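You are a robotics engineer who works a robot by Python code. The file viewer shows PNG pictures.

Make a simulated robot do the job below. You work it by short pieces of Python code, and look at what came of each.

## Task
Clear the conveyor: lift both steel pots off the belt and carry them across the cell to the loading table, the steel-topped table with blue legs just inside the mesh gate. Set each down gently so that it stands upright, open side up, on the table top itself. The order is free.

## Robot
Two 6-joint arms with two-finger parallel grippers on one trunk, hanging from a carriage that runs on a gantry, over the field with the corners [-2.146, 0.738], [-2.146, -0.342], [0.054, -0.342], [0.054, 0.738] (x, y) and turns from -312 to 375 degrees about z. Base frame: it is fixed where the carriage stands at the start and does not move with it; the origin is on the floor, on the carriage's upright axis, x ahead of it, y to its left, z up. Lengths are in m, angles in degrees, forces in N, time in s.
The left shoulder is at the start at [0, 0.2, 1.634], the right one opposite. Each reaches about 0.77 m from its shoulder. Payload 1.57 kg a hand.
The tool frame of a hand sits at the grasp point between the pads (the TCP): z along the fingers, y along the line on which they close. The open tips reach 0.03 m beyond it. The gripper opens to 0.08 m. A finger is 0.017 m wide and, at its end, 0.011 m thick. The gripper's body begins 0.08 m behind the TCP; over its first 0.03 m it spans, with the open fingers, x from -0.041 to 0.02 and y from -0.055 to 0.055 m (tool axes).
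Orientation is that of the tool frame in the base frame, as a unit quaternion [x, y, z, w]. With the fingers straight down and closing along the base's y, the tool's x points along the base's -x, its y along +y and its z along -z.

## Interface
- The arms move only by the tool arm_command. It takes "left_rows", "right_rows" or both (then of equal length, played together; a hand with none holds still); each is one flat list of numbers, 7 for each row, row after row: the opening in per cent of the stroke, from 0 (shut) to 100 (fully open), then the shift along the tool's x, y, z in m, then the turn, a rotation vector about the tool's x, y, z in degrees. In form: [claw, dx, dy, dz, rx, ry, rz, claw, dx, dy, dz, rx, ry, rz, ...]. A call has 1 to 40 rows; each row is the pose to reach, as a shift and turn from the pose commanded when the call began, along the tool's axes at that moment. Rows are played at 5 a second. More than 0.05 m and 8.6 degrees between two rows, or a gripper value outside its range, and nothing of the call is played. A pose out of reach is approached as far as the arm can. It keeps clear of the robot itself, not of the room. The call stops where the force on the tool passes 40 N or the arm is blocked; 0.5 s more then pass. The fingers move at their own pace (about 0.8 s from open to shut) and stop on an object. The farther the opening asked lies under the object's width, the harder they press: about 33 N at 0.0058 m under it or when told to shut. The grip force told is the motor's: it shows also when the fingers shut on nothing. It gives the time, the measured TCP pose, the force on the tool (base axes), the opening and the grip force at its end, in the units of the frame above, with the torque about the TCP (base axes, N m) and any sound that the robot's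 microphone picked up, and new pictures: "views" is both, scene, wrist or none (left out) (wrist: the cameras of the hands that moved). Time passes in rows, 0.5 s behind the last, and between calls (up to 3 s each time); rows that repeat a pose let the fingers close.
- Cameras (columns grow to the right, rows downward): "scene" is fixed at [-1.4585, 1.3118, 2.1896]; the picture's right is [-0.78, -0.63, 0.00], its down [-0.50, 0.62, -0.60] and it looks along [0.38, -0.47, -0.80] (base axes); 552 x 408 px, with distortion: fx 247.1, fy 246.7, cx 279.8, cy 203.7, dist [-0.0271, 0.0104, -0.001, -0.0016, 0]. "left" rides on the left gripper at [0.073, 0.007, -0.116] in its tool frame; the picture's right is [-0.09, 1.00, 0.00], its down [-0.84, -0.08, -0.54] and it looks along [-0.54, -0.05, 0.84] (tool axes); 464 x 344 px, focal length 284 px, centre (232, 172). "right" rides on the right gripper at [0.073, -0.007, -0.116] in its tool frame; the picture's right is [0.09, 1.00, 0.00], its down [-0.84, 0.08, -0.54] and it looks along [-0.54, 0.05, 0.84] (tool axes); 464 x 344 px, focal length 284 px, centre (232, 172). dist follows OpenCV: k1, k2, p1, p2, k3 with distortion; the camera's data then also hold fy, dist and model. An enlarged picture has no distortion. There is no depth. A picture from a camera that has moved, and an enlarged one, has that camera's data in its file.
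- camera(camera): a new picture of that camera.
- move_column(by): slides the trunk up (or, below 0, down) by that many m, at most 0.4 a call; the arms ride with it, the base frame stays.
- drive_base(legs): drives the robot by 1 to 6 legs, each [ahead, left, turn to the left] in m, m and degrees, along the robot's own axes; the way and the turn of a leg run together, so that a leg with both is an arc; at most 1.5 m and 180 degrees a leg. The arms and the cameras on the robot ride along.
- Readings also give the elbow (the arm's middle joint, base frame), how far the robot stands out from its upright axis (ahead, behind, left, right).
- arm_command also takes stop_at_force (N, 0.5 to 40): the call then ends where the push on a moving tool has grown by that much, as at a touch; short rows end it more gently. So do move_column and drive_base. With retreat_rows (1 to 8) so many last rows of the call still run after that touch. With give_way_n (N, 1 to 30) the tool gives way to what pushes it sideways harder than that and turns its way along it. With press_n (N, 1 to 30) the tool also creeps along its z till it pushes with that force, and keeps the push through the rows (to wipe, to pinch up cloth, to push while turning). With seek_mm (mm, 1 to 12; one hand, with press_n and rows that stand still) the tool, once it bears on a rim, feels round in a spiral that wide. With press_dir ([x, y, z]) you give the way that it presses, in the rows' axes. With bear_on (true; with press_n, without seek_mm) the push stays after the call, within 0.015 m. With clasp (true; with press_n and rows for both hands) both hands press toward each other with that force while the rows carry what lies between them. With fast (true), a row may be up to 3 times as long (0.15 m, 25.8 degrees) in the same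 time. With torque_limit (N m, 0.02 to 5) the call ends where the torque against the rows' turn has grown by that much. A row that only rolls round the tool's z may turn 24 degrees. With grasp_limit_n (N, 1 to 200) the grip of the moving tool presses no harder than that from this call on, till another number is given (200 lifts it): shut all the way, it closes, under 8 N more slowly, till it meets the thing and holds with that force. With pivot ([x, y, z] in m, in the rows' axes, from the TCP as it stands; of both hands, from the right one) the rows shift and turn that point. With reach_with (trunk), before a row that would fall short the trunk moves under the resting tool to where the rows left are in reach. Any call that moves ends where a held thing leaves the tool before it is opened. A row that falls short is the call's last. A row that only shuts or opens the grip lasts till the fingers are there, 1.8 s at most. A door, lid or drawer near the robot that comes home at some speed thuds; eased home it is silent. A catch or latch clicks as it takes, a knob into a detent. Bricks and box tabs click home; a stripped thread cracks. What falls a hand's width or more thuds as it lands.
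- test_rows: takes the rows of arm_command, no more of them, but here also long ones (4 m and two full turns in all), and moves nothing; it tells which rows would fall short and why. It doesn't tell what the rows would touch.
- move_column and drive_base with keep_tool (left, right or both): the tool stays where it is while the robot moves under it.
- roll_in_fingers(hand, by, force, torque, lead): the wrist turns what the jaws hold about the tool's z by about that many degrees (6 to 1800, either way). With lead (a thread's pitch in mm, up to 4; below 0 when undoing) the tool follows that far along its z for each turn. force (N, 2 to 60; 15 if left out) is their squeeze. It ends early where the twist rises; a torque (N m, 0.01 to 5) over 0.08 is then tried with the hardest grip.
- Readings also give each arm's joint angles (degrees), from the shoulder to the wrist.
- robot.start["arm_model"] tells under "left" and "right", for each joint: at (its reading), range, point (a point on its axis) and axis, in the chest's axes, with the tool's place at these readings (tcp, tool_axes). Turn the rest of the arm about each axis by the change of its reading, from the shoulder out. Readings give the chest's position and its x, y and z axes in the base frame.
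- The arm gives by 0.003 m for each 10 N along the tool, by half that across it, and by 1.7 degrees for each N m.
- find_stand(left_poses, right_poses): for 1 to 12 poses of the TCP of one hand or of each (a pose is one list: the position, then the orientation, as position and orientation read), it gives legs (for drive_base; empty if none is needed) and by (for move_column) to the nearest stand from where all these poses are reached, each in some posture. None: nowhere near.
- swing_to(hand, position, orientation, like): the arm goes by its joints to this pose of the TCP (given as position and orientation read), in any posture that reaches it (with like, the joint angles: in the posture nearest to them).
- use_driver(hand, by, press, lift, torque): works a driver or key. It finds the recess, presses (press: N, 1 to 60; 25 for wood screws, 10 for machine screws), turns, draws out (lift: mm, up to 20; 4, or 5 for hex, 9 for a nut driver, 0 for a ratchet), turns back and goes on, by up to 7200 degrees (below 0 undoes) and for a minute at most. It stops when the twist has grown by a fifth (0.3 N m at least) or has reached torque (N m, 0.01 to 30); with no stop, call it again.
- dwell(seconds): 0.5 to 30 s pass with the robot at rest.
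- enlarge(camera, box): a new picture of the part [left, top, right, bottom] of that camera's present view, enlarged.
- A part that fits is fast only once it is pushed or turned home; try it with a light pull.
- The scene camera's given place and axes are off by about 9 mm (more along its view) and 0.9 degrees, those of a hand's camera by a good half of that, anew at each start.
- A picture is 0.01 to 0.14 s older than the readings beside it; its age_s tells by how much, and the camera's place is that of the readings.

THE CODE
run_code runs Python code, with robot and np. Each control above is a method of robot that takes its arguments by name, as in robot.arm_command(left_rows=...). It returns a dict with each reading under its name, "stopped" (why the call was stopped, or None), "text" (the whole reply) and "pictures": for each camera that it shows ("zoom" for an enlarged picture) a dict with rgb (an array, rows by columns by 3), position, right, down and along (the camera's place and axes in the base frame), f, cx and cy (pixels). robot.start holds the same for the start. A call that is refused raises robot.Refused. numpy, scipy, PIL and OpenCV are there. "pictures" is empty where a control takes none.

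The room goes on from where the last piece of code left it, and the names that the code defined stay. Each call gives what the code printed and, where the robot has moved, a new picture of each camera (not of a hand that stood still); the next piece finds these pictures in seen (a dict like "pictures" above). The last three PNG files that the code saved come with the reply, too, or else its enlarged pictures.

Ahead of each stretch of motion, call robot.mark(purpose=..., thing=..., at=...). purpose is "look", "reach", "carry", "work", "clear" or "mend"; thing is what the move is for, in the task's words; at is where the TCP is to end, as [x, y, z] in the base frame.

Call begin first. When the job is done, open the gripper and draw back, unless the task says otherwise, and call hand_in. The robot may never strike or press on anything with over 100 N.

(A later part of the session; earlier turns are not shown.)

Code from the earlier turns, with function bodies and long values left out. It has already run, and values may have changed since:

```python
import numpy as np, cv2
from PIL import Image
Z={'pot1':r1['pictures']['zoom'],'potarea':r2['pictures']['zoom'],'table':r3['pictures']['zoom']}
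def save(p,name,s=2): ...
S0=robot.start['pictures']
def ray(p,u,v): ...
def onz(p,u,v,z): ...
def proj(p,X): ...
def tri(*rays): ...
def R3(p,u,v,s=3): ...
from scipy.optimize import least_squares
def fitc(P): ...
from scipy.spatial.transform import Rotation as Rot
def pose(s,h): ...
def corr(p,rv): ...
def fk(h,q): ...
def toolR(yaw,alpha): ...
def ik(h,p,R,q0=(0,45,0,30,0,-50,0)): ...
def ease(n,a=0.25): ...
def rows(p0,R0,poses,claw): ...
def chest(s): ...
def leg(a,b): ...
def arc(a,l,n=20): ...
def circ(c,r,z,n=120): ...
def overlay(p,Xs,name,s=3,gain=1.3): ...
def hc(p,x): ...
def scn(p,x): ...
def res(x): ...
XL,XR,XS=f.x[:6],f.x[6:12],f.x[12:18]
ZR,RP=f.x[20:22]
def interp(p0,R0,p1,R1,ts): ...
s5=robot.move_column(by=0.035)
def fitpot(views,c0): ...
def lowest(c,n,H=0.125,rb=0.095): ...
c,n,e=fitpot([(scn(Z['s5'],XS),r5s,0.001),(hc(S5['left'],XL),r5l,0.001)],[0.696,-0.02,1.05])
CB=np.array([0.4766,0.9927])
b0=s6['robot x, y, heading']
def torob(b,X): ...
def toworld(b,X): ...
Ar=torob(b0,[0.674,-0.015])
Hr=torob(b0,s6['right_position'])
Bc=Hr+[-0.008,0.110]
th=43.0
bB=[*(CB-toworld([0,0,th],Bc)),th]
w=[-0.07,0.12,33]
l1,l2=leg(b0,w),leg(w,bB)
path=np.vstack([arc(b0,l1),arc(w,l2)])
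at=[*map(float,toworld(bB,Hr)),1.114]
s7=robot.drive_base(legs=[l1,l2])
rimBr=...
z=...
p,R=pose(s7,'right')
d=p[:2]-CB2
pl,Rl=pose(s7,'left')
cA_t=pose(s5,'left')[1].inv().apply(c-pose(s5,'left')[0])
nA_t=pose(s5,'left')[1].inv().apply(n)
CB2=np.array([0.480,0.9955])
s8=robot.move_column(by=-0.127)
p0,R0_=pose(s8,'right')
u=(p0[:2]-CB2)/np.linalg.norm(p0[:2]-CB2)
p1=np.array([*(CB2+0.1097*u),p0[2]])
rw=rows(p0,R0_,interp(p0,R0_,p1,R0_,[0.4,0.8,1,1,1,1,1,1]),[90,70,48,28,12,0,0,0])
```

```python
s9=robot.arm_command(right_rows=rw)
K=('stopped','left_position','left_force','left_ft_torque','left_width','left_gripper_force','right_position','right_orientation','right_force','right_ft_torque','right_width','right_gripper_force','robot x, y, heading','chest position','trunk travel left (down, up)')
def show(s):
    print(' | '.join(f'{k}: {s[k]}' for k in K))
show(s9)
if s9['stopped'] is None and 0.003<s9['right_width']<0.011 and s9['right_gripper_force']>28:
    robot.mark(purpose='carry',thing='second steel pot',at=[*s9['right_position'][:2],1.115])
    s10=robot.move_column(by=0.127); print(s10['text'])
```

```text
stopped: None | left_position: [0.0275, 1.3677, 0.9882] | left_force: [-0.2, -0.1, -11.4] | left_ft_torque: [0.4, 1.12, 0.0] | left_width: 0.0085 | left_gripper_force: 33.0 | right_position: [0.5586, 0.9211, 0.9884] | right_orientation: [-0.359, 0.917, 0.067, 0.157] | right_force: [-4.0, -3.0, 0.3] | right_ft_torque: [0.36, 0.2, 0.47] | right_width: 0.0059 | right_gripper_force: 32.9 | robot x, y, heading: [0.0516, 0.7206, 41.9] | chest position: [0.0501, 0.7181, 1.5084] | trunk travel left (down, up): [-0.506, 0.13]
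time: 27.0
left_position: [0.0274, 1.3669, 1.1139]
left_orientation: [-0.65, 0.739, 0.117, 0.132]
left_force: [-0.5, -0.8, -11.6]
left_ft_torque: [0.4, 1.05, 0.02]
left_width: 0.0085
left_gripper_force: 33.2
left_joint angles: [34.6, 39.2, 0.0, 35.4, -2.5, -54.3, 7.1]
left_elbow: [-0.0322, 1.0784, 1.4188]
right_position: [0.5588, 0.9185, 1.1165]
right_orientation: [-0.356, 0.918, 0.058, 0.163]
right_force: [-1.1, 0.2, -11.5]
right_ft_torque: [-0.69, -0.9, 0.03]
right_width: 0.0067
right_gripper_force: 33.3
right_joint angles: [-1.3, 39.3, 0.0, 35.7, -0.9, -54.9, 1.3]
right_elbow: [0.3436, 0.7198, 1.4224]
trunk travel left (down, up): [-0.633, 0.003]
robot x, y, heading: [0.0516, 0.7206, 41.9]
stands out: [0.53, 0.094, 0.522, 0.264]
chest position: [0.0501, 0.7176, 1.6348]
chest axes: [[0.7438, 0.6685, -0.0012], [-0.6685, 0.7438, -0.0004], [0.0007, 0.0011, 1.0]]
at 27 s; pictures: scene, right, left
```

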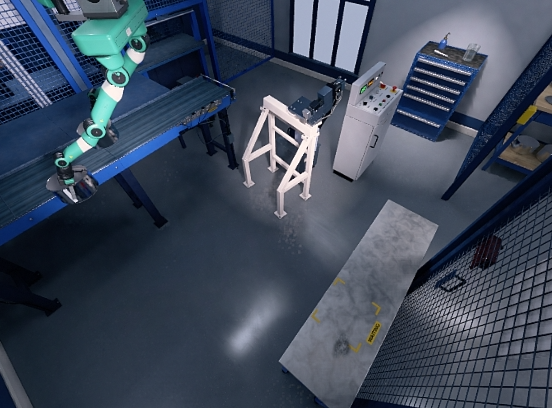

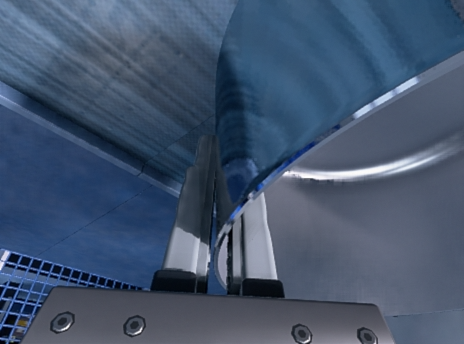

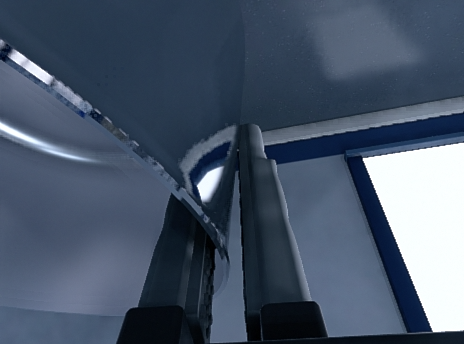

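```python
S10=dict(seen)
save(S10['right'],'r10.png',3)
z=robot.enlarge(camera='scene',box=[268,348,358,408]); Z['t3']=z['pictures']['zoom']
im=Z['t3']; Image.fromarray(cv2.resize((255*(im['rgb']/255.)**0.6).astype(np.uint8),None,fx=3,fy=3,interpolation=cv2.INTER_CUBIC)).save('t3.png')
T1=scn(Z['t1'],XS); sc=scn(S0['scene'],XS)
print('feet',[np.round(onz(T1,u/3,v/3,0.0),3) for u,v in [(383,885),(675,1155)]])
for zt in (0.6,0.7,0.75,0.8,0.9):
    print(zt,[np.round(onz(sc,u/3,v/3,zt)[:2],3).tolist() for u,v in [(1166,598),(1315,676)]],[np.round(onz(T1,u/3,v/3,zt)[:2],3).tolist() for u,v in [(328,803),(780,1230),(955,1230),(845,68),(612,408),(1013,735),(1222,335)]])
```

```text
feet [array([-1.429,  1.214,  0.   ]), array([-1.722,  1.208,  0.   ])]
0.6 [[-1.378, -0.224], [-1.787, -0.228]] [[-1.382, 1.229], [-1.714, 1.227], [-1.793, 1.163], [-1.392, 0.612], [-1.39, 0.924], [-1.702, 0.924], [-1.701, 0.612]]
0.7 [[-1.383, -0.128], [-1.766, -0.132]] [[-1.386, 1.234], [-1.698, 1.232], [-1.771, 1.173], [-1.396, 0.656], [-1.394, 0.948], [-1.686, 0.948], [-1.685, 0.655]]
0.75 [[-1.385, -0.08], [-1.756, -0.084]] [[-1.388, 1.236], [-1.69, 1.234], [-1.761, 1.177], [-1.398, 0.678], [-1.396, 0.96], [-1.678, 0.96], [-1.678, 0.677]]
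0.8 [[-1.387, -0.033], [-1.745, -0.036]] [[-1.39, 1.239], [-1.682, 1.237], [-1.75, 1.182], [-1.399, 0.699], [-1.398, 0.972], [-1.671, 0.972], [-1.67, 0.699]]
0.9 [[-1.392, 0.063], [-1.724, 0.06]] [[-1.395, 1.244], [-1.665, 1.242], [-1.729, 1.191], [-1.403, 0.743], [-1.402, 0.997], [-1.655, 0.996], [-1.654, 0.743]]
at 27 s; pictures: r10.png, t3.png
```

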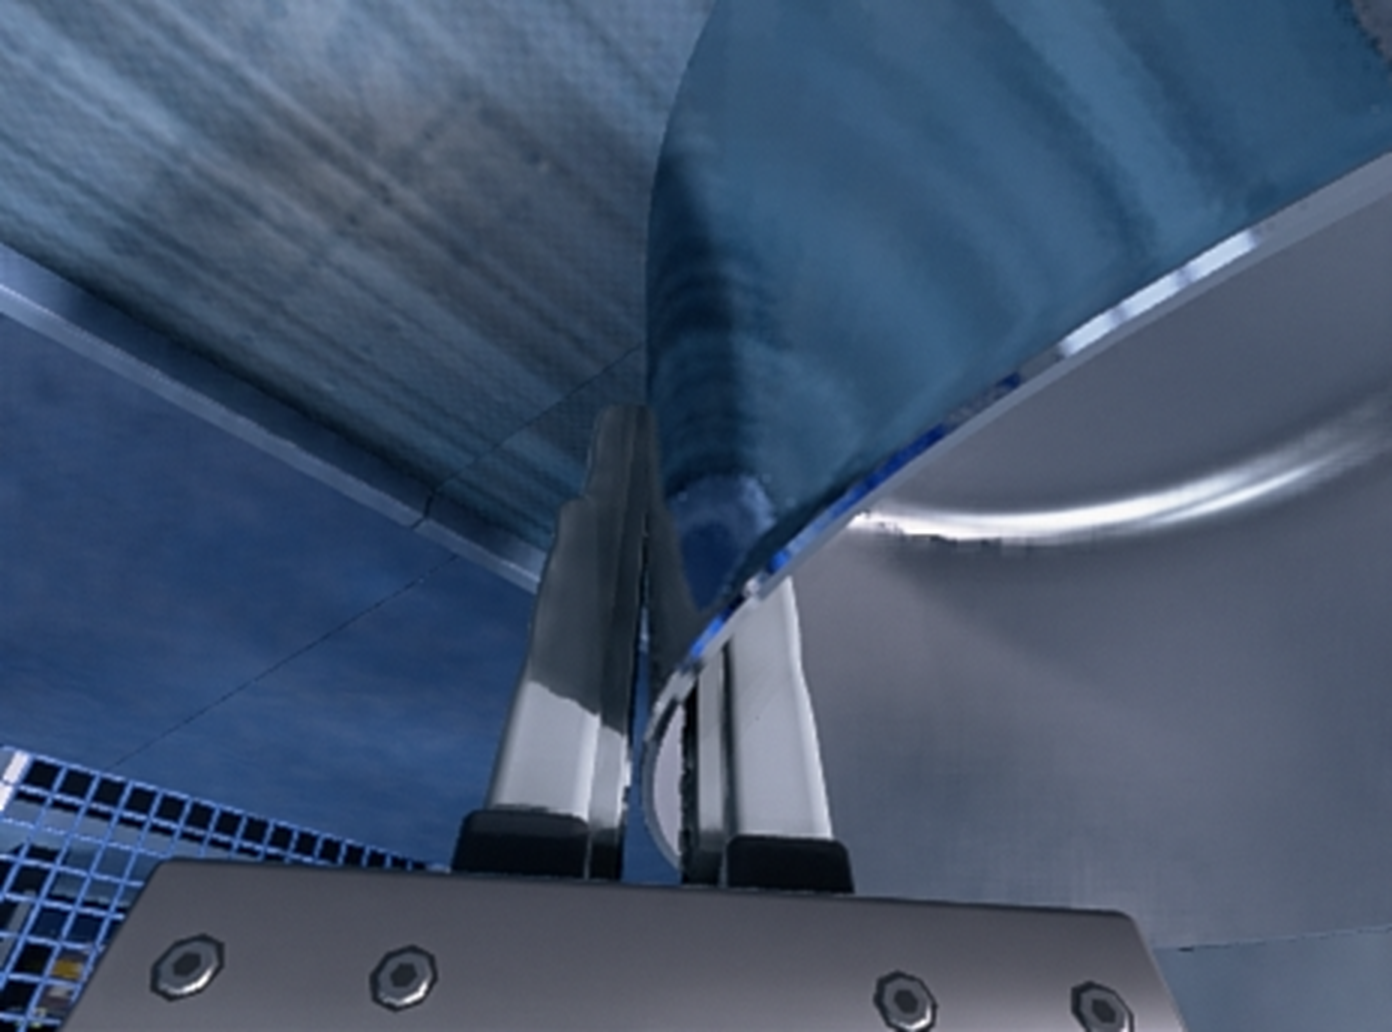

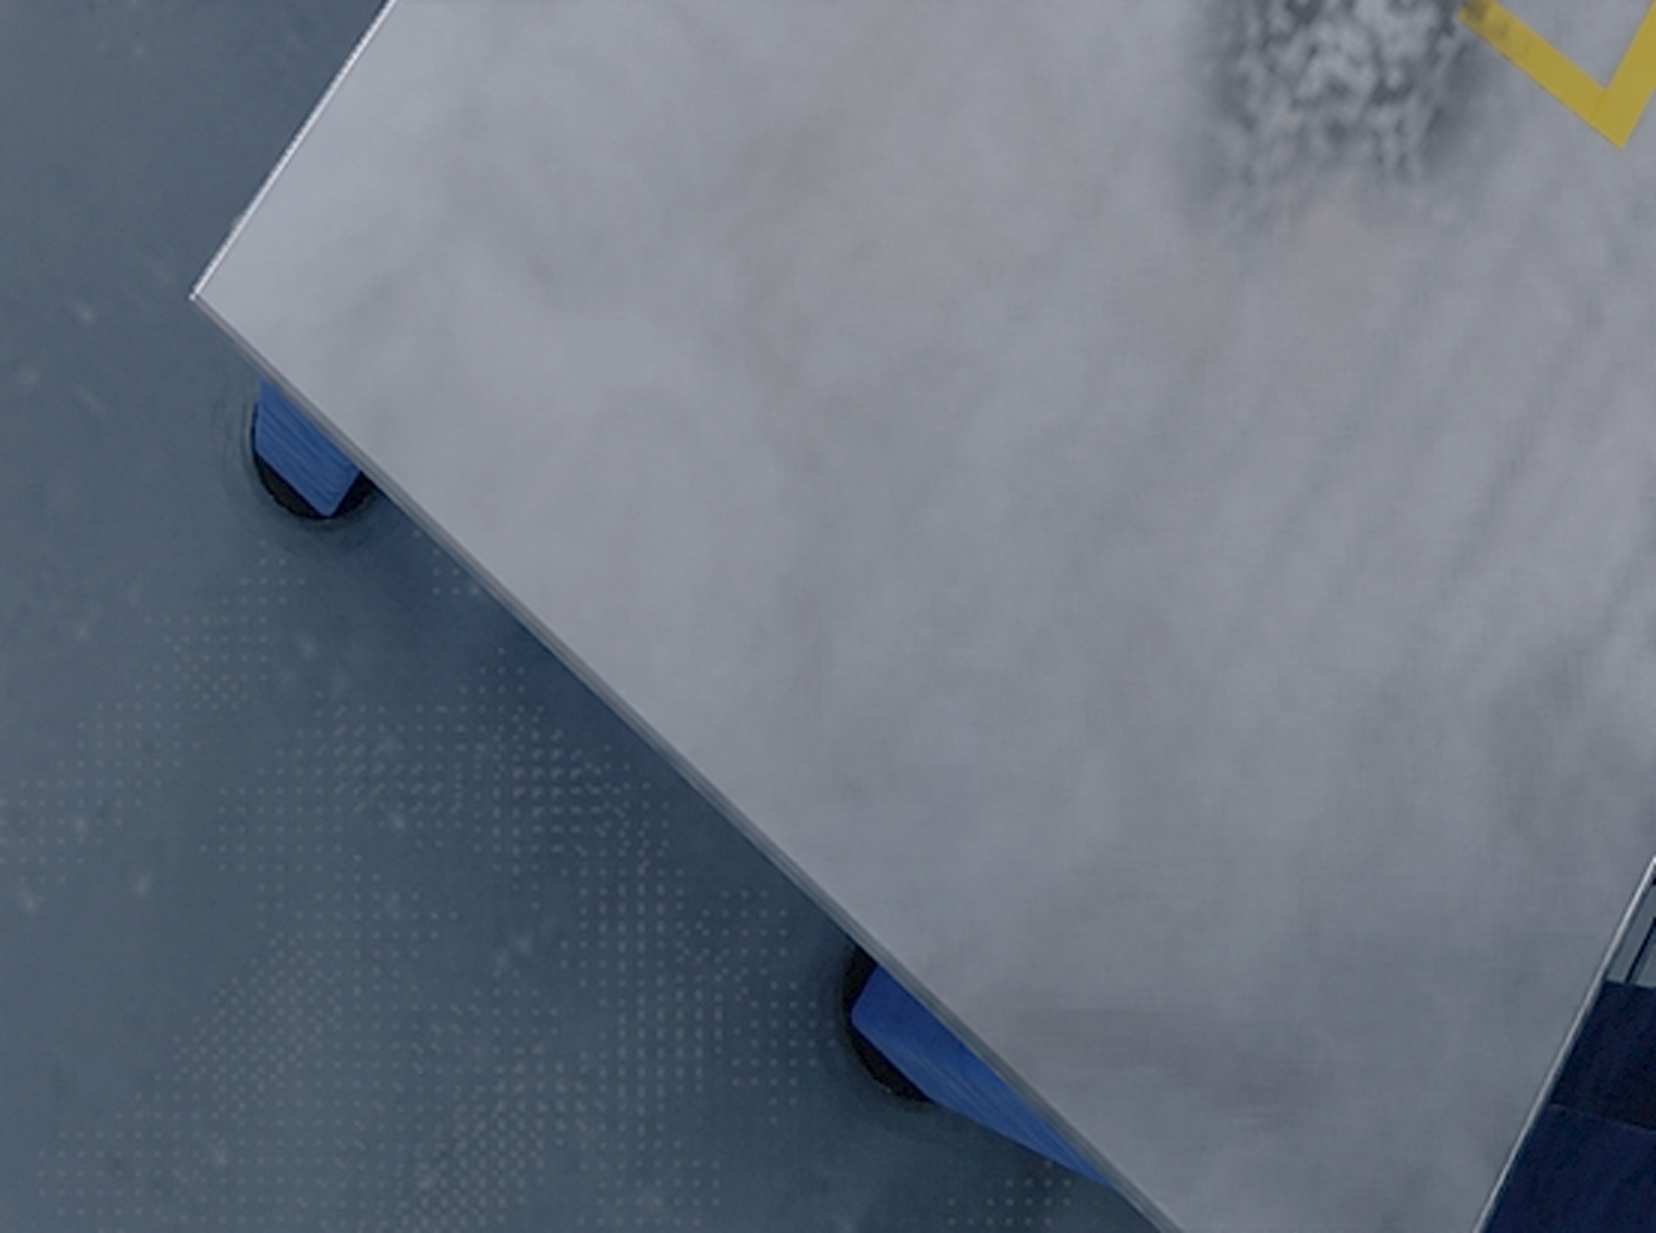

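```python
r10=[(1390,175),(1220,262),(1080,342),(950,425),(850,505),(750,595),(690,665),(655,730),(648,790),(675,860),(1185,948),(1300,938),(1390,928)]
cB,nB,e=fitpot([(hc(S10['right'],XR),r10,0.001)],[0.48,0.99,1.15]); print(cB,nB,np.degrees(np.arccos(nB[2])),e,lowest(cB,nB))
pr,Rr=pose(s10,'right'); cB_t=Rr.inv().apply(cB-pr); nB_t=Rr.inv().apply(nB); print(cB_t,nB_t)
pl,Rl=pose(s10,'left'); cA_,nA_=pl+Rl.apply(cA_t),Rl.apply(nA_t); print(cA_,nA_,lowest(cA_,nA_))
b0=s10['robot x, y, heading']
Ar=torob(b0,cA_); Br=torob(b0,cB); print(Ar,Br)
f=least_squares(lambda b: np.r_[toworld(b,Br)-[-1.56,0.81],toworld(b,Ar)[0]+1.57],[-1.05,0.7,180]); bT=f.x; print(bT,toworld(bT,Ar))
w=[-0.11,0.57,b0[2]+103]
l1,l2=leg(b0,w),leg(w,bT); path=np.vstack([arc(b0,l1),arc(w,l2)])
print(l1,l2,path.max(0),path.min(0))
print(np.round([toworld(b,Ar) for b in path[3::4]],2).tolist()); print(np.round([toworld(b,Br) for b in path[3::4]],2).tolist())
for px in [(1305,862),(1395,845),(1420,795),(1500,720)]:
    o,d=ray(sc,px[0]/3,px[1]/3); print([np.round(o+d*(x-o[0])/d[0],2) for x in (-1.78,-1.85)])
```

```text
[0.47682356 0.99308738 1.15255254] [-0.07707254  0.03203565  0.99651068] 4.787780708036115 0.24682984317795595 [0.39903996 1.02541858 1.0200595 ]
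[-0.00282924  0.10998741 -0.03844432] [-0.30650044  0.06601912 -0.9495783 ]
[0.13388056 1.33467862 1.14381168] [ 0.11331189 -0.00961224  0.99351297] [0.21376253 1.32790224 1.00881926]
[0.47134407 0.40211617] [ 0.49847475 -0.08116263]
[ -1.0692147    0.6908604  175.60307367] [-1.57        0.32606356]
[-0.1616559673237847, 0.19553294406206484, 103.0] [0.9550220157253576, 0.21289660780044015, 30.703073673647364] [3.89872166e-02 7.22088439e-01 1.75603074e+02] [-1.0692147  0.57      47.05     ]
[[-0.14, 1.32], [-0.39, 1.22], [-0.58, 1.03], [-0.7, 0.78], [-0.73, 0.51], [-0.9, 0.51], [-1.08, 0.49], [-1.25, 0.45], [-1.41, 0.4], [-1.57, 0.33]]
[[0.3, 1.12], [0.09, 1.18], [-0.12, 1.17], [-0.32, 1.08], [-0.47, 0.92], [-0.69, 0.95], [-0.91, 0.95], [-1.13, 0.93], [-1.35, 0.88], [-1.56, 0.81]]
[array([-1.78,  0.59,  1.09]), array([-1.85,  0.44,  0.86])]
[array([-1.78,  0.67,  1.36]), array([-1.85,  0.54,  1.18])]
[array([-1.78,  0.61,  1.37]), array([-1.85,  0.46,  1.2 ])]
[array([-1.78,  0.56,  1.5 ]), array([-1.85,  0.4 ,  1.34])]
at 27 s; pictures: none, as the robot has not moved
```

```python
Hr=torob(b0,s10['right_position'])
robot.mark(purpose='carry',thing='both steel pots, to the loading table',at=[*map(float,toworld(bT,Hr)),1.115])
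s11=robot.drive_base(legs=[l1,l2]); print(s11['text'])
```

```text
time: 37.1
left_position: [-0.8221, 0.3635, 1.1168]
left_orientation: [0.979, 0.099, -0.176, 0.018]
left_force: [-0.3, 0.4, -10.9]
left_ft_torque: [-1.15, 0.07, -0.03]
left_width: 0.0085
left_gripper_force: 33.4
left_joint angles: [34.9, 38.8, 0.0, 36.2, -2.4, -54.8, 6.7]
left_elbow: [-0.5312, 0.3994, 1.4201]
right_position: [-0.5706, 1.0154, 1.1175]
right_orientation: [0.954, -0.246, -0.168, -0.045]
right_force: [0.0, -0.1, -11.6]
right_ft_torque: [1.1, -0.37, 0.0]
right_width: 0.0066
right_gripper_force: 32.7
right_joint angles: [-0.9, 39.3, 0.0, 35.5, -0.6, -54.8, 1.2]
right_elbow: [-0.315, 0.8735, 1.4222]
trunk travel left (down, up): [-0.634, 0.002]
robot x, y, heading: [-0.2183, 0.5981, 150.7]
stands out: [0.53, 0.094, 0.524, 0.264]
chest position: [-0.216, 0.5986, 1.6368]
chest axes: [[-0.8746, 0.4848, -0.0012], [-0.4848, -0.8746, -0.0004], [-0.0012, 0.0002, 1.0]]
stops so far: 1
stopped in leg 2: the robot was blocked (the scanner: something stands in the base's way); the commanded pose is now the measured one
at 37 s; pictures: scene, right, left
```

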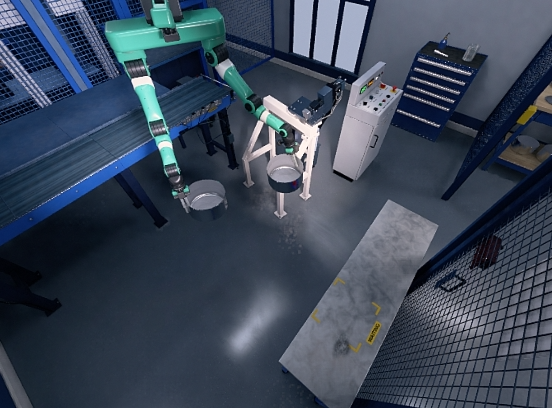

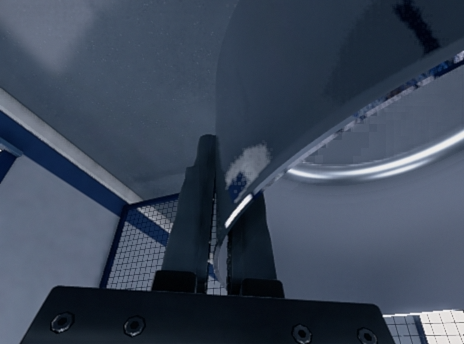

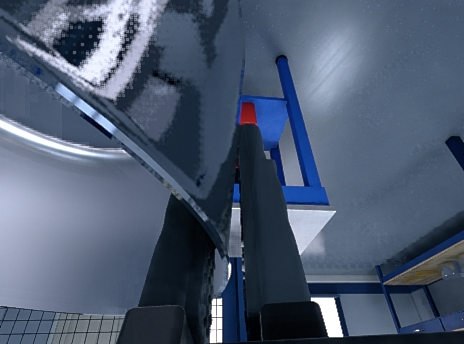

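```python
S11=dict(seen)
def sv(p,name,s=3,g=0.7): Image.fromarray(cv2.resize((255*(p['rgb']/255.)**g).astype(np.uint8),None,fx=s,fy=s,interpolation=cv2.INTER_CUBIC)).save(name)
sv(S11['scene'],'s11.png')
z=robot.enlarge(camera='scene',box=[70,0,270,140]); Z['s11']=z['pictures']['zoom']; sv(Z['s11'],'s11z.png')
sv(S11['left'],'l11.png')
print(s11['stopped'])
```

```text
stopped in leg 2: the robot was blocked (the scanner: something stands in the base's way); the commanded pose is now the measured one
at 37 s; pictures: s11.png, s11z.png, l11.png
```

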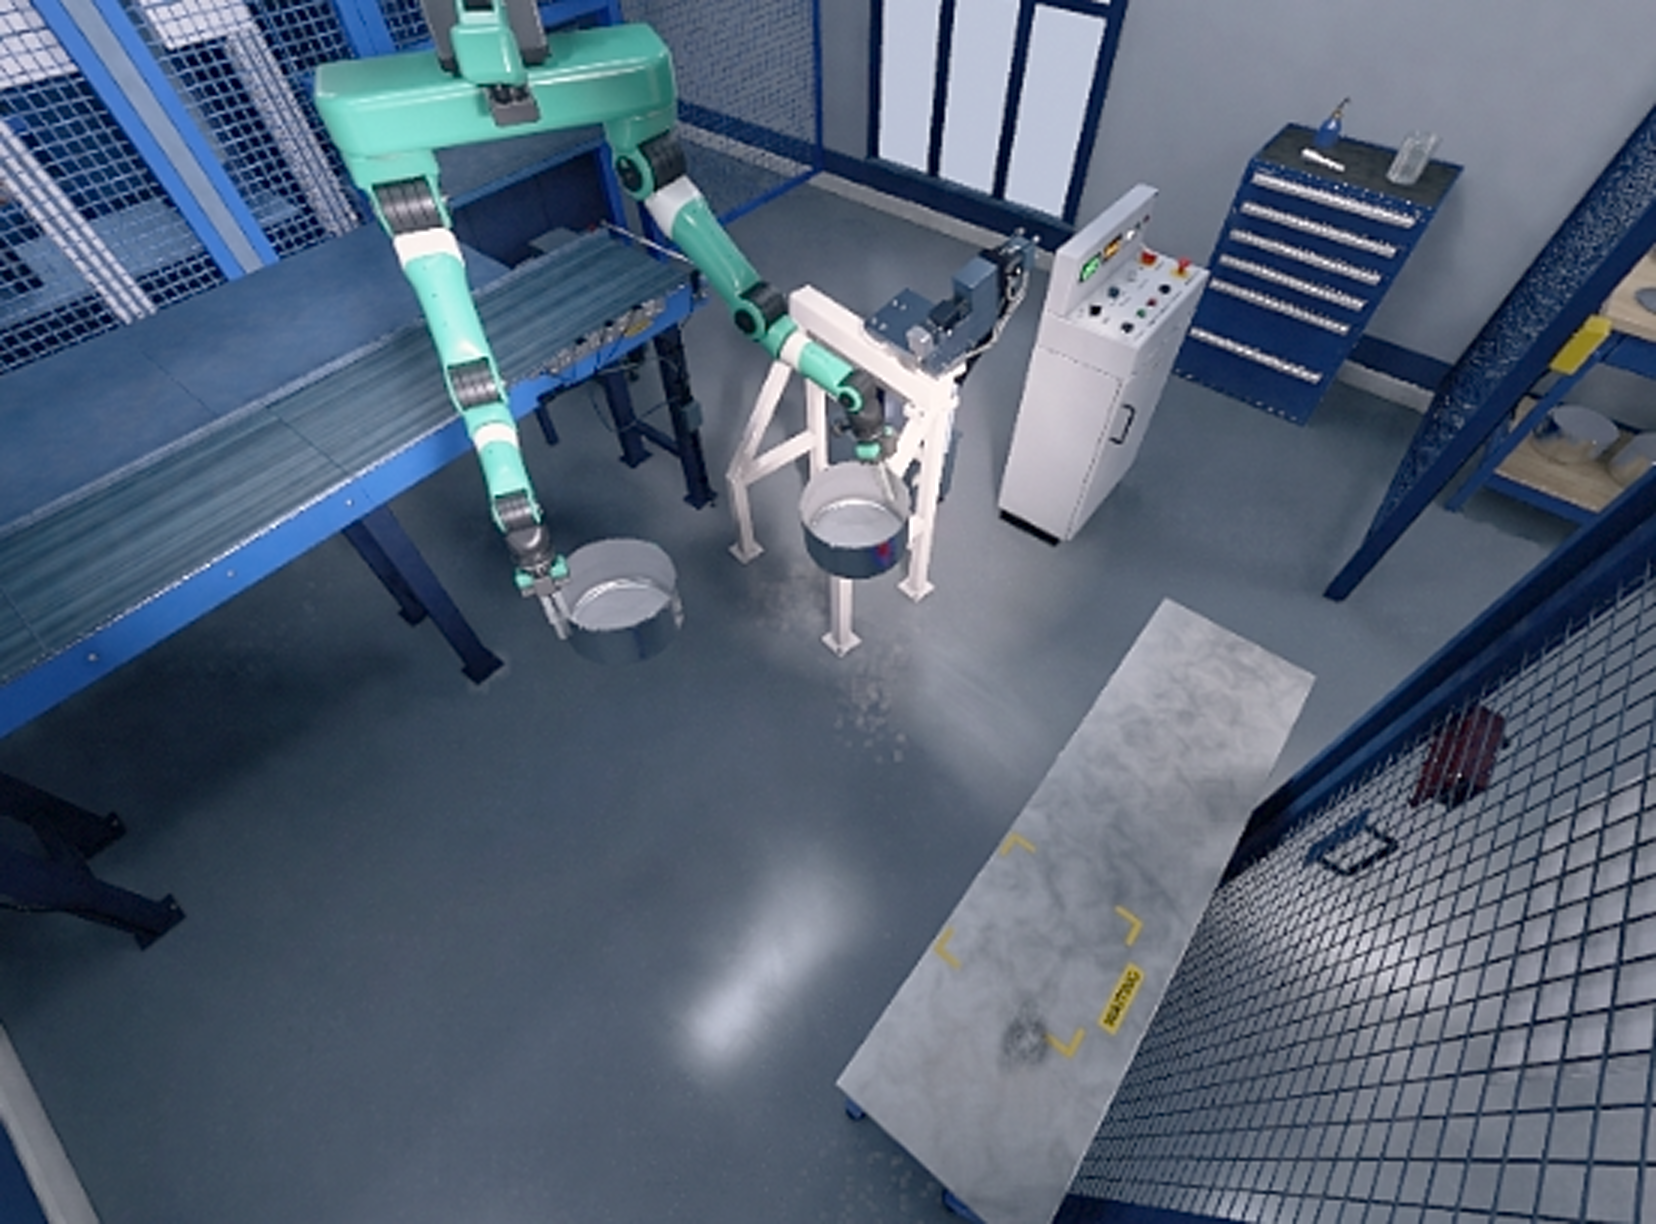

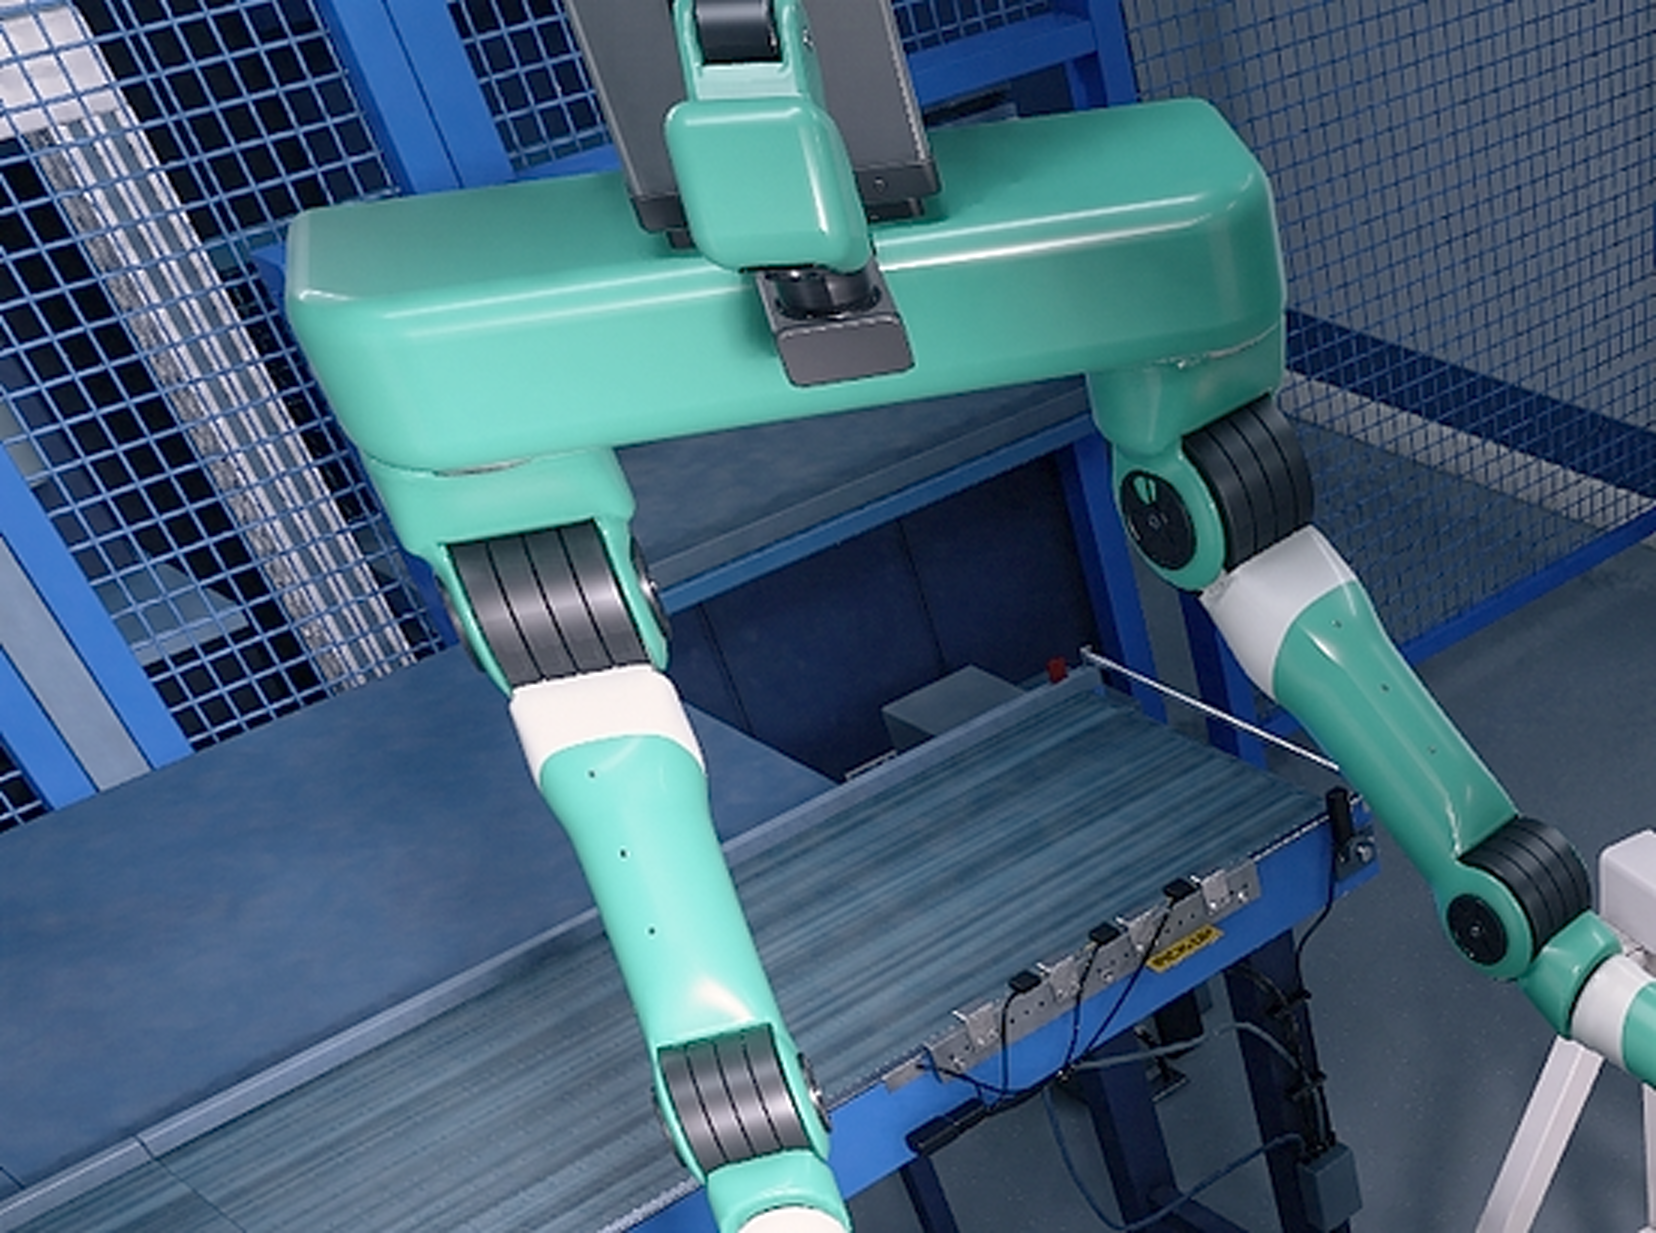

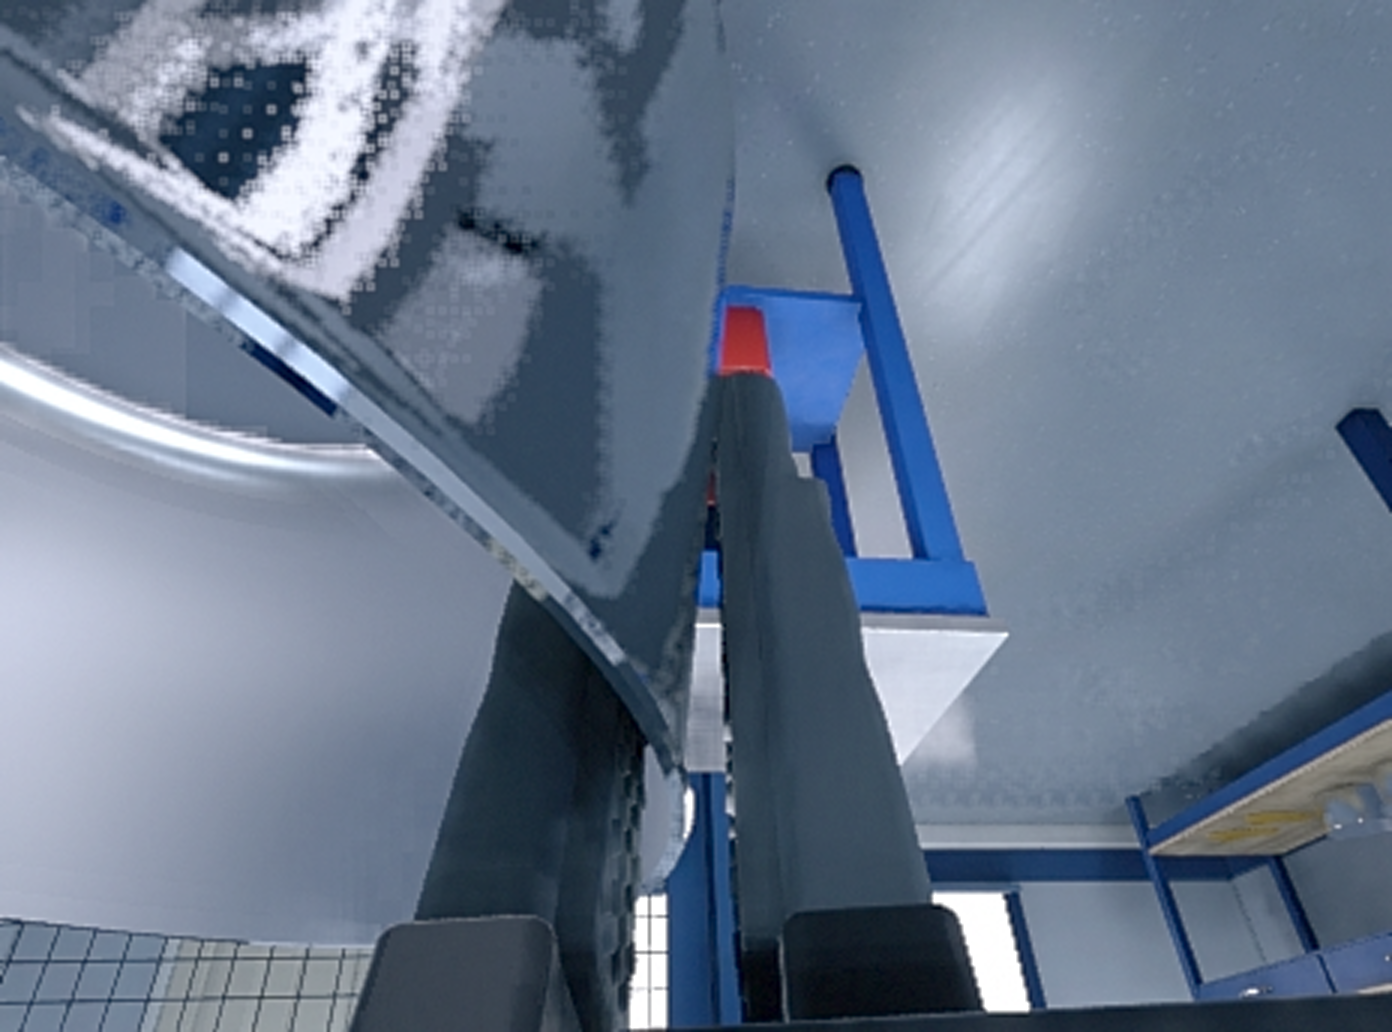

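```python
L11=hc(S11['left'],XL); sc=scn(S0['scene'],XS)
print('table corner',tri(R3(L11,1008,632),R3(sc,1166,598)))
print('fence post foot',onz(L11,1362/3,418/3,0),onz(sc,1335/3,597/3,0))
def mirror(P_,u,v,H):
    F=onz(P_,u/3,v/3,0); C=P_['position']; return np.round([*(F[:2]+(F[:2]-C[:2])*H/C[2]),H],2)
for H in (2.4,2.7,3.0,3.5):
    print(H,'scene streak',mirror(sc,705,1045,H),mirror(sc,830,875,H),'2nd',mirror(sc,940,690,H),'left cam',mirror(L11,1060,90,H),mirror(L11,930,270,H))
b1=s11['robot x, y, heading']
def pose_at(s,h,b):
    p,R=pose(s,h); bb=s['robot x, y, heading']; xy=toworld(b,torob(bb,p)); return np.array([*xy,p[2]]),Rot.from_euler('z',b[2]-bb[2],degrees=True)*R
for dz in (0,-0.25):
    PL=pose_at(s11,'left',bT); PR=pose_at(s11,'right',bT)
    try:
        r=robot.find_stand(left_poses=[[*map(float,PL[0]+[0,0,dz]),*map(float,PL[1].as_quat())]],right_poses=[[*map(float,PR[0]+[0,0,dz]),*map(float,PR[1].as_quat())]]); print(r['text'])
    except robot.Refused as e: print('refused',e)
print(leg(b1,bT))
```

```text
table corner (array([-1.38823055, -0.00806331,  0.81499233]), [0.007313972765825837, 0.007313972765825842])
fence post foot [-1.87191246 -1.19962332  0.        ] [-1.85849871 -1.21326229  0.        ]
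2.4 scene streak [-0.59  1.38  2.4 ] [-0.53  0.24  2.4 ] 2nd [-0.32 -1.27  2.4 ] left cam [-2.36 -1.5   2.4 ] [-3.32 -1.24  2.4 ]
2.7 scene streak [-0.53  1.38  2.7 ] [-0.47  0.17  2.7 ] 2nd [-0.24 -1.44  2.7 ] left cam [-2.5  -1.65  2.7 ] [-3.53 -1.38  2.7 ]
3.0 scene streak [-0.48  1.39  3.  ] [-0.42  0.11  3.  ] 2nd [-0.17 -1.61  3.  ] left cam [-2.64 -1.81  3.  ] [-3.75 -1.52  3.  ]
3.5 scene streak [-0.38  1.4   3.5 ] [-0.32 -0.01  3.5 ] 2nd [-0.05 -1.89  3.5 ] left cam [-2.87 -2.07  3.5 ] [-4.11 -1.74  3.5 ]
legs: None
by: None
legs: None
by: None
[0.8479333671939566, 0.15910109076807027, 24.903073673647384]
at 37 s; pictures: scene
```

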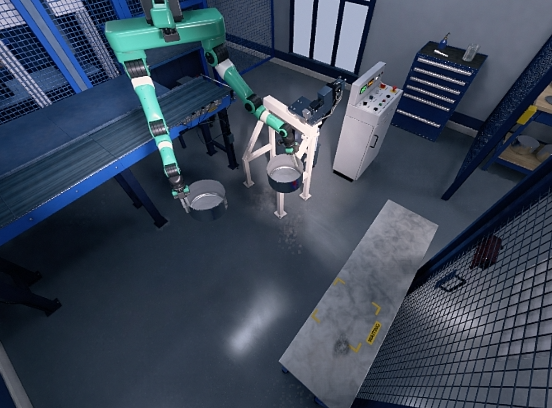

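```python
def probe(b,al=30,r=0.45,z=1.0):
    out={}
    for h,sy in (('left',1),('right',-1)):
        ps=[]
        for yw in (0,60*sy):
            xy=toworld(b,[r*np.cos(np.radians(yw)),sy*0.2+r*np.sin(np.radians(yw))])
            ps.append([*map(float,xy),z,*map(float,toolR(b[2]+yw,al).as_quat())])
        out[h+'_poses']=ps
    try: r_=robot.find_stand(**out)
    except robot.Refused as e: return str(e)
    if r_['legs'] is None: return None
    bb=list(b1)
    for l in r_['legs']: bb=arc(bb,l,1)[-1]
    return np.round(bb,2).tolist(), r_['legs'], r_['by']
for b in ([-0.22,0.6,150],[-0.35,0.6,150],[-0.5,0.6,150],[-0.65,0.6,150],[-0.8,0.6,150],[-1.05,0.6,175],[-0.5,0.3,150],[-0.5,0.0,120],[-0.5,-0.3,120]):
    print(b,probe(b))
```

```text
[-0.22, 0.6, 150] ([-0.41, 0.74, 150.7], [[0.2387, -0.0235, 0.0]], -0.1)
[-0.35, 0.6, 150] ([-0.55, 0.74, 150.7], [[0.3529, 0.0398, 0.0]], -0.1)
[-0.5, 0.6, 150] None
[-0.65, 0.6, 150] ([-0.85, 0.74, 150.7], [[0.6209, 0.1885, 0.0]], -0.1)
[-0.8, 0.6, 150] None
[-1.05, 0.6, 175] None
[-0.5, 0.3, 150] None
[-0.5, 0.0, 120] ([-0.61, 0.21, 120.7], [[0.15, 0.525, 0.0], [0.0, 0.0, -30.0]], -0.1)
[-0.5, -0.3, 120] None
at 37 s; pictures: scene
```

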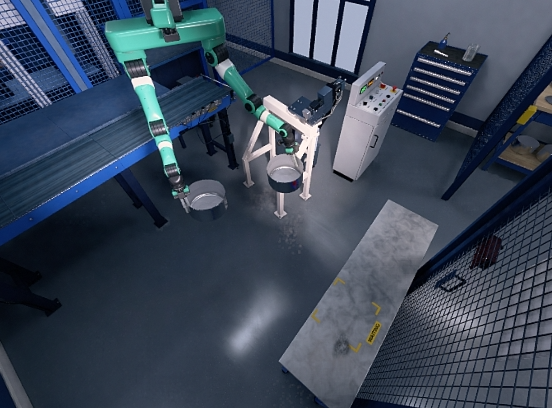

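```python
import time
def probe2(b,al=40,r=0.45,z=1.0):
    out={}
    for h,sy in (('left',1),('right',-1)):
        xy=toworld(b,[r,sy*0.2]); out[h+'_poses']=[[*map(float,xy),z,*map(float,toolR(b[2],al).as_quat())]]
    r_=robot.find_stand(**out)
    if r_['legs'] is None: return None
    bb=list(b1)
    for l in r_['legs']: bb=arc(bb,l,1)[-1]
    return np.round(bb,2).tolist(), r_['by']
t0=time.time()
for x in np.arange(-0.2,-2.3,-0.15):
    print(round(x,2),probe2([x,0.55,150.7]),round(time.time()-t0,1))
    if time.time()-t0>60: break
```

```text
-0.2 ([-0.28, 0.63, 150.7], -0.1) 0.5
-0.35 ([-0.41, 0.71, 150.7], -0.1) 0.9
-0.5 ([-0.55, 0.61, 150.7], -0.1) 1.4
-0.65 ([-0.68, 0.69, 150.7], -0.1) 1.8
-0.8 ([-0.84, 0.74, 150.7], -0.1) 2.3
-0.95 ([-0.98, 0.74, 150.7], -0.1) 2.7
-1.1 ([-1.14, 0.74, 150.7], -0.1) 3.2
-1.25 ([-1.29, 0.68, 150.7], -0.1) 3.6
-1.4 ([-1.45, 0.74, 150.7], -0.1) 4.1
-1.55 ([-1.56, 0.66, 150.7], -0.1) 4.7
-1.7 None 5.2
-1.85 None 5.6
-2.0 None 6.2
-2.15 None 6.6
at 37 s; pictures: scene
```

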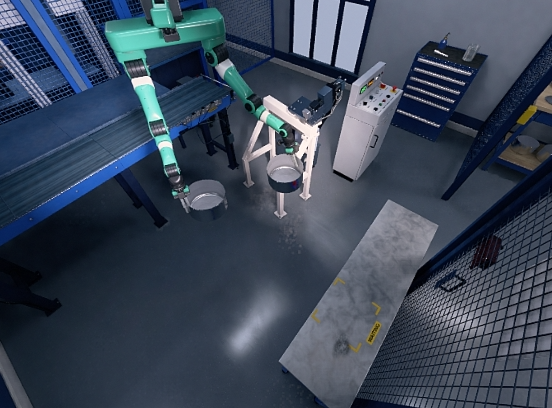

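```python
for x in np.arange(-0.2,-1.2,-0.1):
    print(round(x,2),probe2([x,0.5,150.7],z=1.1))
print('frame, low trunk')
for z in (0.9,0.7,0.6,0.5,0.45):
    print(z,probe2([-0.3,-0.3,-100],z=z),probe2([-0.3,0.5,-100],z=z))
print('fence, facing away')
for x in (-1.5,-1.6,-1.7,-1.8): print(x,probe2([x,0.55,0],z=1.1),probe2([x,0.55,90],z=1.1))
```

```text
-0.2 ([-0.28, 0.63, 150.7], 0.0)
-0.3 ([-0.35, 0.67, 150.7], 0.0)
-0.4 ([-0.45, 0.64, 150.7], 0.0)
-0.5 ([-0.55, 0.61, 150.7], 0.0)
-0.6 ([-0.66, 0.59, 150.7], 0.0)
-0.7 ([-0.76, 0.56, 150.7], 0.0)
-0.8 ([-0.85, 0.7, 150.7], 0.0)
-0.9 ([-0.95, 0.67, 150.7], 0.0)
-1.0 ([-1.06, 0.64, 150.7], 0.0)
-1.1 ([-1.16, 0.61, 150.7], 0.0)
frame, low trunk
0.9 ([-0.38, -0.34, 240.7], -0.2) ([-0.17, 0.23, 240.7], -0.2)
0.7 ([-0.38, -0.34, 240.7], -0.4) ([-0.17, 0.23, 240.7], -0.4)
0.6 ([-0.28, -0.34, 240.7], -0.5) ([-0.17, 0.23, 240.7], -0.5)
0.5 ([-0.24, -0.34, 240.7], -0.6) ([-0.17, 0.23, 240.7], -0.6)
0.45 None ([-0.44, 0.21, 240.7], -0.6)
fence, facing away
-1.5 ([-1.19, 0.54, 180.7], -0.2) ([-1.45, 0.74, 120.7], 0.0)
-1.6 ([-1.36, 0.55, 165.7], -0.2) ([-1.52, 0.73, 120.7], 0.0)
-1.7 ([-1.36, 0.55, 180.7], -0.2) ([-1.56, 0.66, 90.7], 0.0)
-1.8 ([-1.53, 0.56, 165.7], -0.2) ([-1.52, 0.73, 135.7], -0.1)
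at 37 s; pictures: scene
```

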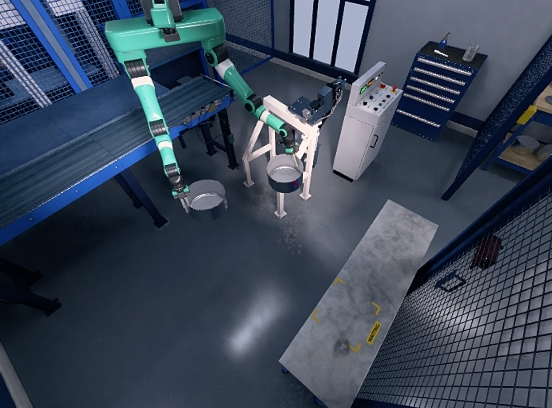

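```python
P_=scn(S0['scene'],XS); H=3.0; C=P_['position']
xs=np.arange(-2.0,1.0,0.005); ys=np.arange(2.2,-2.4,-0.005)
X,Y=np.meshgrid(xs,ys); k=C[2]/(C[2]+H)
F=np.stack([C[0]+(X-C[0])*k,C[1]+(Y-C[1])*k,0*X],-1).reshape(-1,3)
uv=proj(P_,F).reshape(*X.shape,2).astype(np.float32)
g=cv2.remap(P_['rgb'].astype(np.uint8),uv[...,0],uv[...,1],cv2.INTER_LINEAR)
lin=(g.mean(2)/255.)**2.2
for y in np.arange(1.8,-1.9,-0.1):
    i=np.argmin(abs(ys-y)); m=(xs>-0.75)&(xs<-0.1); row=cv2.GaussianBlur(lin,(0,0),4)[i]; print(round(y,1),round(xs[m][row[m].argmax()],2),round(row[m].max(),3),end=' | ')
im=np.clip(g*1.6,0,255).astype(np.uint8)
def px(x,y): return int((x+2)/0.005),int((2.2-y)/0.005)
cv2.rectangle(im,px(-2,0.738),px(0.054,-0.342),(0,255,0),1); cv2.circle(im,px(*b1[:2]),5,(255,0,0),-1)
Image.fromarray(im).save('ceil.png')
T2=scn(Z['t2'],XS)
print()
for nm,foot,top in (('left post',(468,818),(450,420)),('right post',(688,1003),(735,610))):
    Fp=onz(T2,foot[0]/3,foot[1]/3,0); o,d=R3(T2,*top); print(nm,Fp,tri((o,d),(Fp,np.array([0,0,1.])))[0])
for z in (1.0,1.05,1.1): print(z,[np.round(onz(T2,u/3,v/3,z),2).tolist() for u,v in [(408,335),(732,540),(800,500),(690,412),(825,255),(925,190)]])
```

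```text
1.8 -0.46 0.049 | 1.7 -0.56 0.053 | 1.6 -0.4 0.063 | 1.5 -0.46 0.118 | 1.4 -0.47 0.23 | 1.3 -0.46 0.376 | 1.2 -0.46 0.422 | 1.1 -0.46 0.416 | 1.0 -0.46 0.375 | 0.9 -0.46 0.339 | 0.8 -0.46 0.367 | 0.7 -0.46 0.327 | 0.6 -0.52 0.296 | 0.5 -0.51 0.272 | 0.4 -0.48 0.226 | 0.3 -0.48 0.198 | 0.2 -0.4 0.148 | 0.1 -0.43 0.114 | -0.0 -0.44 0.087 | -0.1 -0.4 0.068 | -0.2 -0.44 0.057 | -0.3 -0.25 0.049 | -0.4 -0.1 0.044 | -0.5 -0.1 0.043 | -0.6 -0.32 0.047 | -0.7 -0.64 0.049 | -0.8 -0.14 0.057 | -0.9 -0.24 0.069 | -1.0 -0.75 0.065 | -1.1 -0.75 0.089 | -1.2 -0.6 0.111 | -1.3 -0.54 0.13 | -1.4 -0.59 0.152 | -1.5 -0.58 0.179 | -1.6 -0.11 0.178 | -1.7 -0.1 0.186 | -1.8 -0.1 0.186 | 
left post [-0.01996219 -0.33688873  0.        ] [-0.01635666 -0.33373044  0.81392296]
right post [-0.58727099 -0.23605229  0.        ] [-0.58330775 -0.23381304  0.81766892]
1.0 [[-0.04, -0.23, 1.0], [-0.62, -0.13, 1.0], [-0.64, -0.25, 1.0], [-0.43, -0.32, 1.0], [-0.35, -0.75, 1.0], [-0.37, -1.0, 1.0]]
1.05 [[-0.09, -0.16, 1.05], [-0.65, -0.07, 1.05], [-0.67, -0.18, 1.05], [-0.47, -0.25, 1.05], [-0.4, -0.66, 1.05], [-0.41, -0.9, 1.05]]
1.1 [[-0.15, -0.1, 1.1], [-0.69, -0.01, 1.1], [-0.71, -0.12, 1.1], [-0.51, -0.18, 1.1], [-0.45, -0.58, 1.1], [-0.46, -0.81, 1.1]]
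at 37 s; pictures: ceil.png
```

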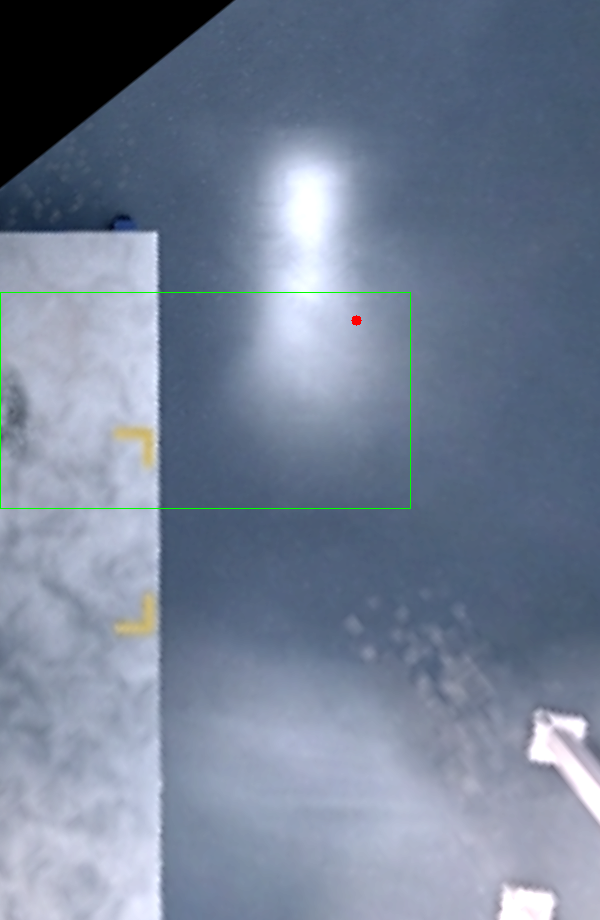

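```python
Ar=torob(b1,pose(s11,'left')[0]+pose(s11,'left')[1].apply(cA_t)); Br=torob(b1,pose(s11,'right')[0]+pose(s11,'right')[1].apply(cB_t)); Hr=torob(b1,s11['right_position'])
print(Ar,Br)
bT=least_squares(lambda b: np.r_[toworld(b,Br)-[-1.56,0.82],toworld(b,Ar)[0]+1.565],[-1.05,0.7,180]).x; print(bT,toworld(bT,Ar))
w1=[-0.205,-0.15,b1[2]]; w2=[-0.76,-0.15,b1[2]]
LG=[leg(b1,w1),leg(w1,w2),leg(w2,bT)]; path=np.vstack([arc(b1,LG[0]),arc(w1,LG[1]),arc(w2,LG[2])])
print(LG); print(np.round([toworld(b,Ar) for b in path[3::4]],2).tolist()); print(np.round(path[39::4],2).tolist())
robot.mark(purpose='carry',thing='both steel pots, to the loading table',at=[*map(float,toworld(bT,Hr)),1.115])
s12=robot.drive_base(legs=LG); print(s12['text'])
```

```text
[0.46955769 0.40505402] [ 0.50027466 -0.08146549]
[ -1.06703587   0.70211137 175.79968613] [-1.565       0.33253742]
[[-0.3777055334766592, 0.6458862360982096, 0.0], [0.4839984461998269, 0.2716072607206098, 0.0], [0.5439249383760485, -0.7333190432812158, 25.099686130497872]]
[[-0.82, 0.33], [-0.82, 0.18], [-0.82, 0.03], [-0.82, -0.12], [-0.81, -0.27], [-0.92, -0.27], [-1.03, -0.27], [-1.15, -0.27], [-1.26, -0.27], [-1.37, -0.27], [-1.39, -0.15], [-1.41, -0.02], [-1.45, 0.1], [-1.5, 0.22], [-1.56, 0.33]]
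[[-0.76, -0.15, 150.7], [-0.79, 0.03, 155.72], [-0.84, 0.21, 160.74], [-0.9, 0.38, 165.76], [-0.98, 0.54, 170.78], [-1.07, 0.7, 175.8]]
time: 38.8
left_position: [-0.8199, 0.3613, 1.1185]
left_orientation: [0.979, 0.099, -0.176, 0.018]
left_force: [-0.5, -0.9, -11.1]
left_ft_torque: [-1.15, 0.03, -0.03]
left_width: 0.0085
left_gripper_force: 33.2
left_joint angles: [35.2, 38.4, 0.0, 36.9, -2.3, -55.1, 6.4]
left_elbow: [-0.529, 0.4011, 1.4198]
right_position: [-0.5683, 1.0171, 1.1178]
right_orientation: [0.954, -0.246, -0.168, -0.045]
right_force: [0.3, -1.3, -11.0]
right_ft_torque: [1.09, -0.4, 0.02]
right_width: 0.0066
right_gripper_force: 33.1
right_joint angles: [-0.7, 39.1, 0.0, 35.9, -0.5, -55.1, 0.9]
right_elbow: [-0.3132, 0.876, 1.4244]
trunk travel left (down, up): [-0.637, -0.001]
robot x, y, heading: [-0.2183, 0.5981, 150.7]
stands out: [0.529, 0.094, 0.525, 0.264]
chest position: [-0.2169, 0.5994, 1.6378]
chest axes: [[-0.8746, 0.4849, -0.0012], [-0.4848, -0.8746, -0.0004], [-0.0013, 0.0002, 1.0]]
stops so far: 2
stopped in leg 1: the robot was blocked (the scanner: something stands in the base's way); the commanded pose is now the measured one
at 39 s; pictures: scene
```

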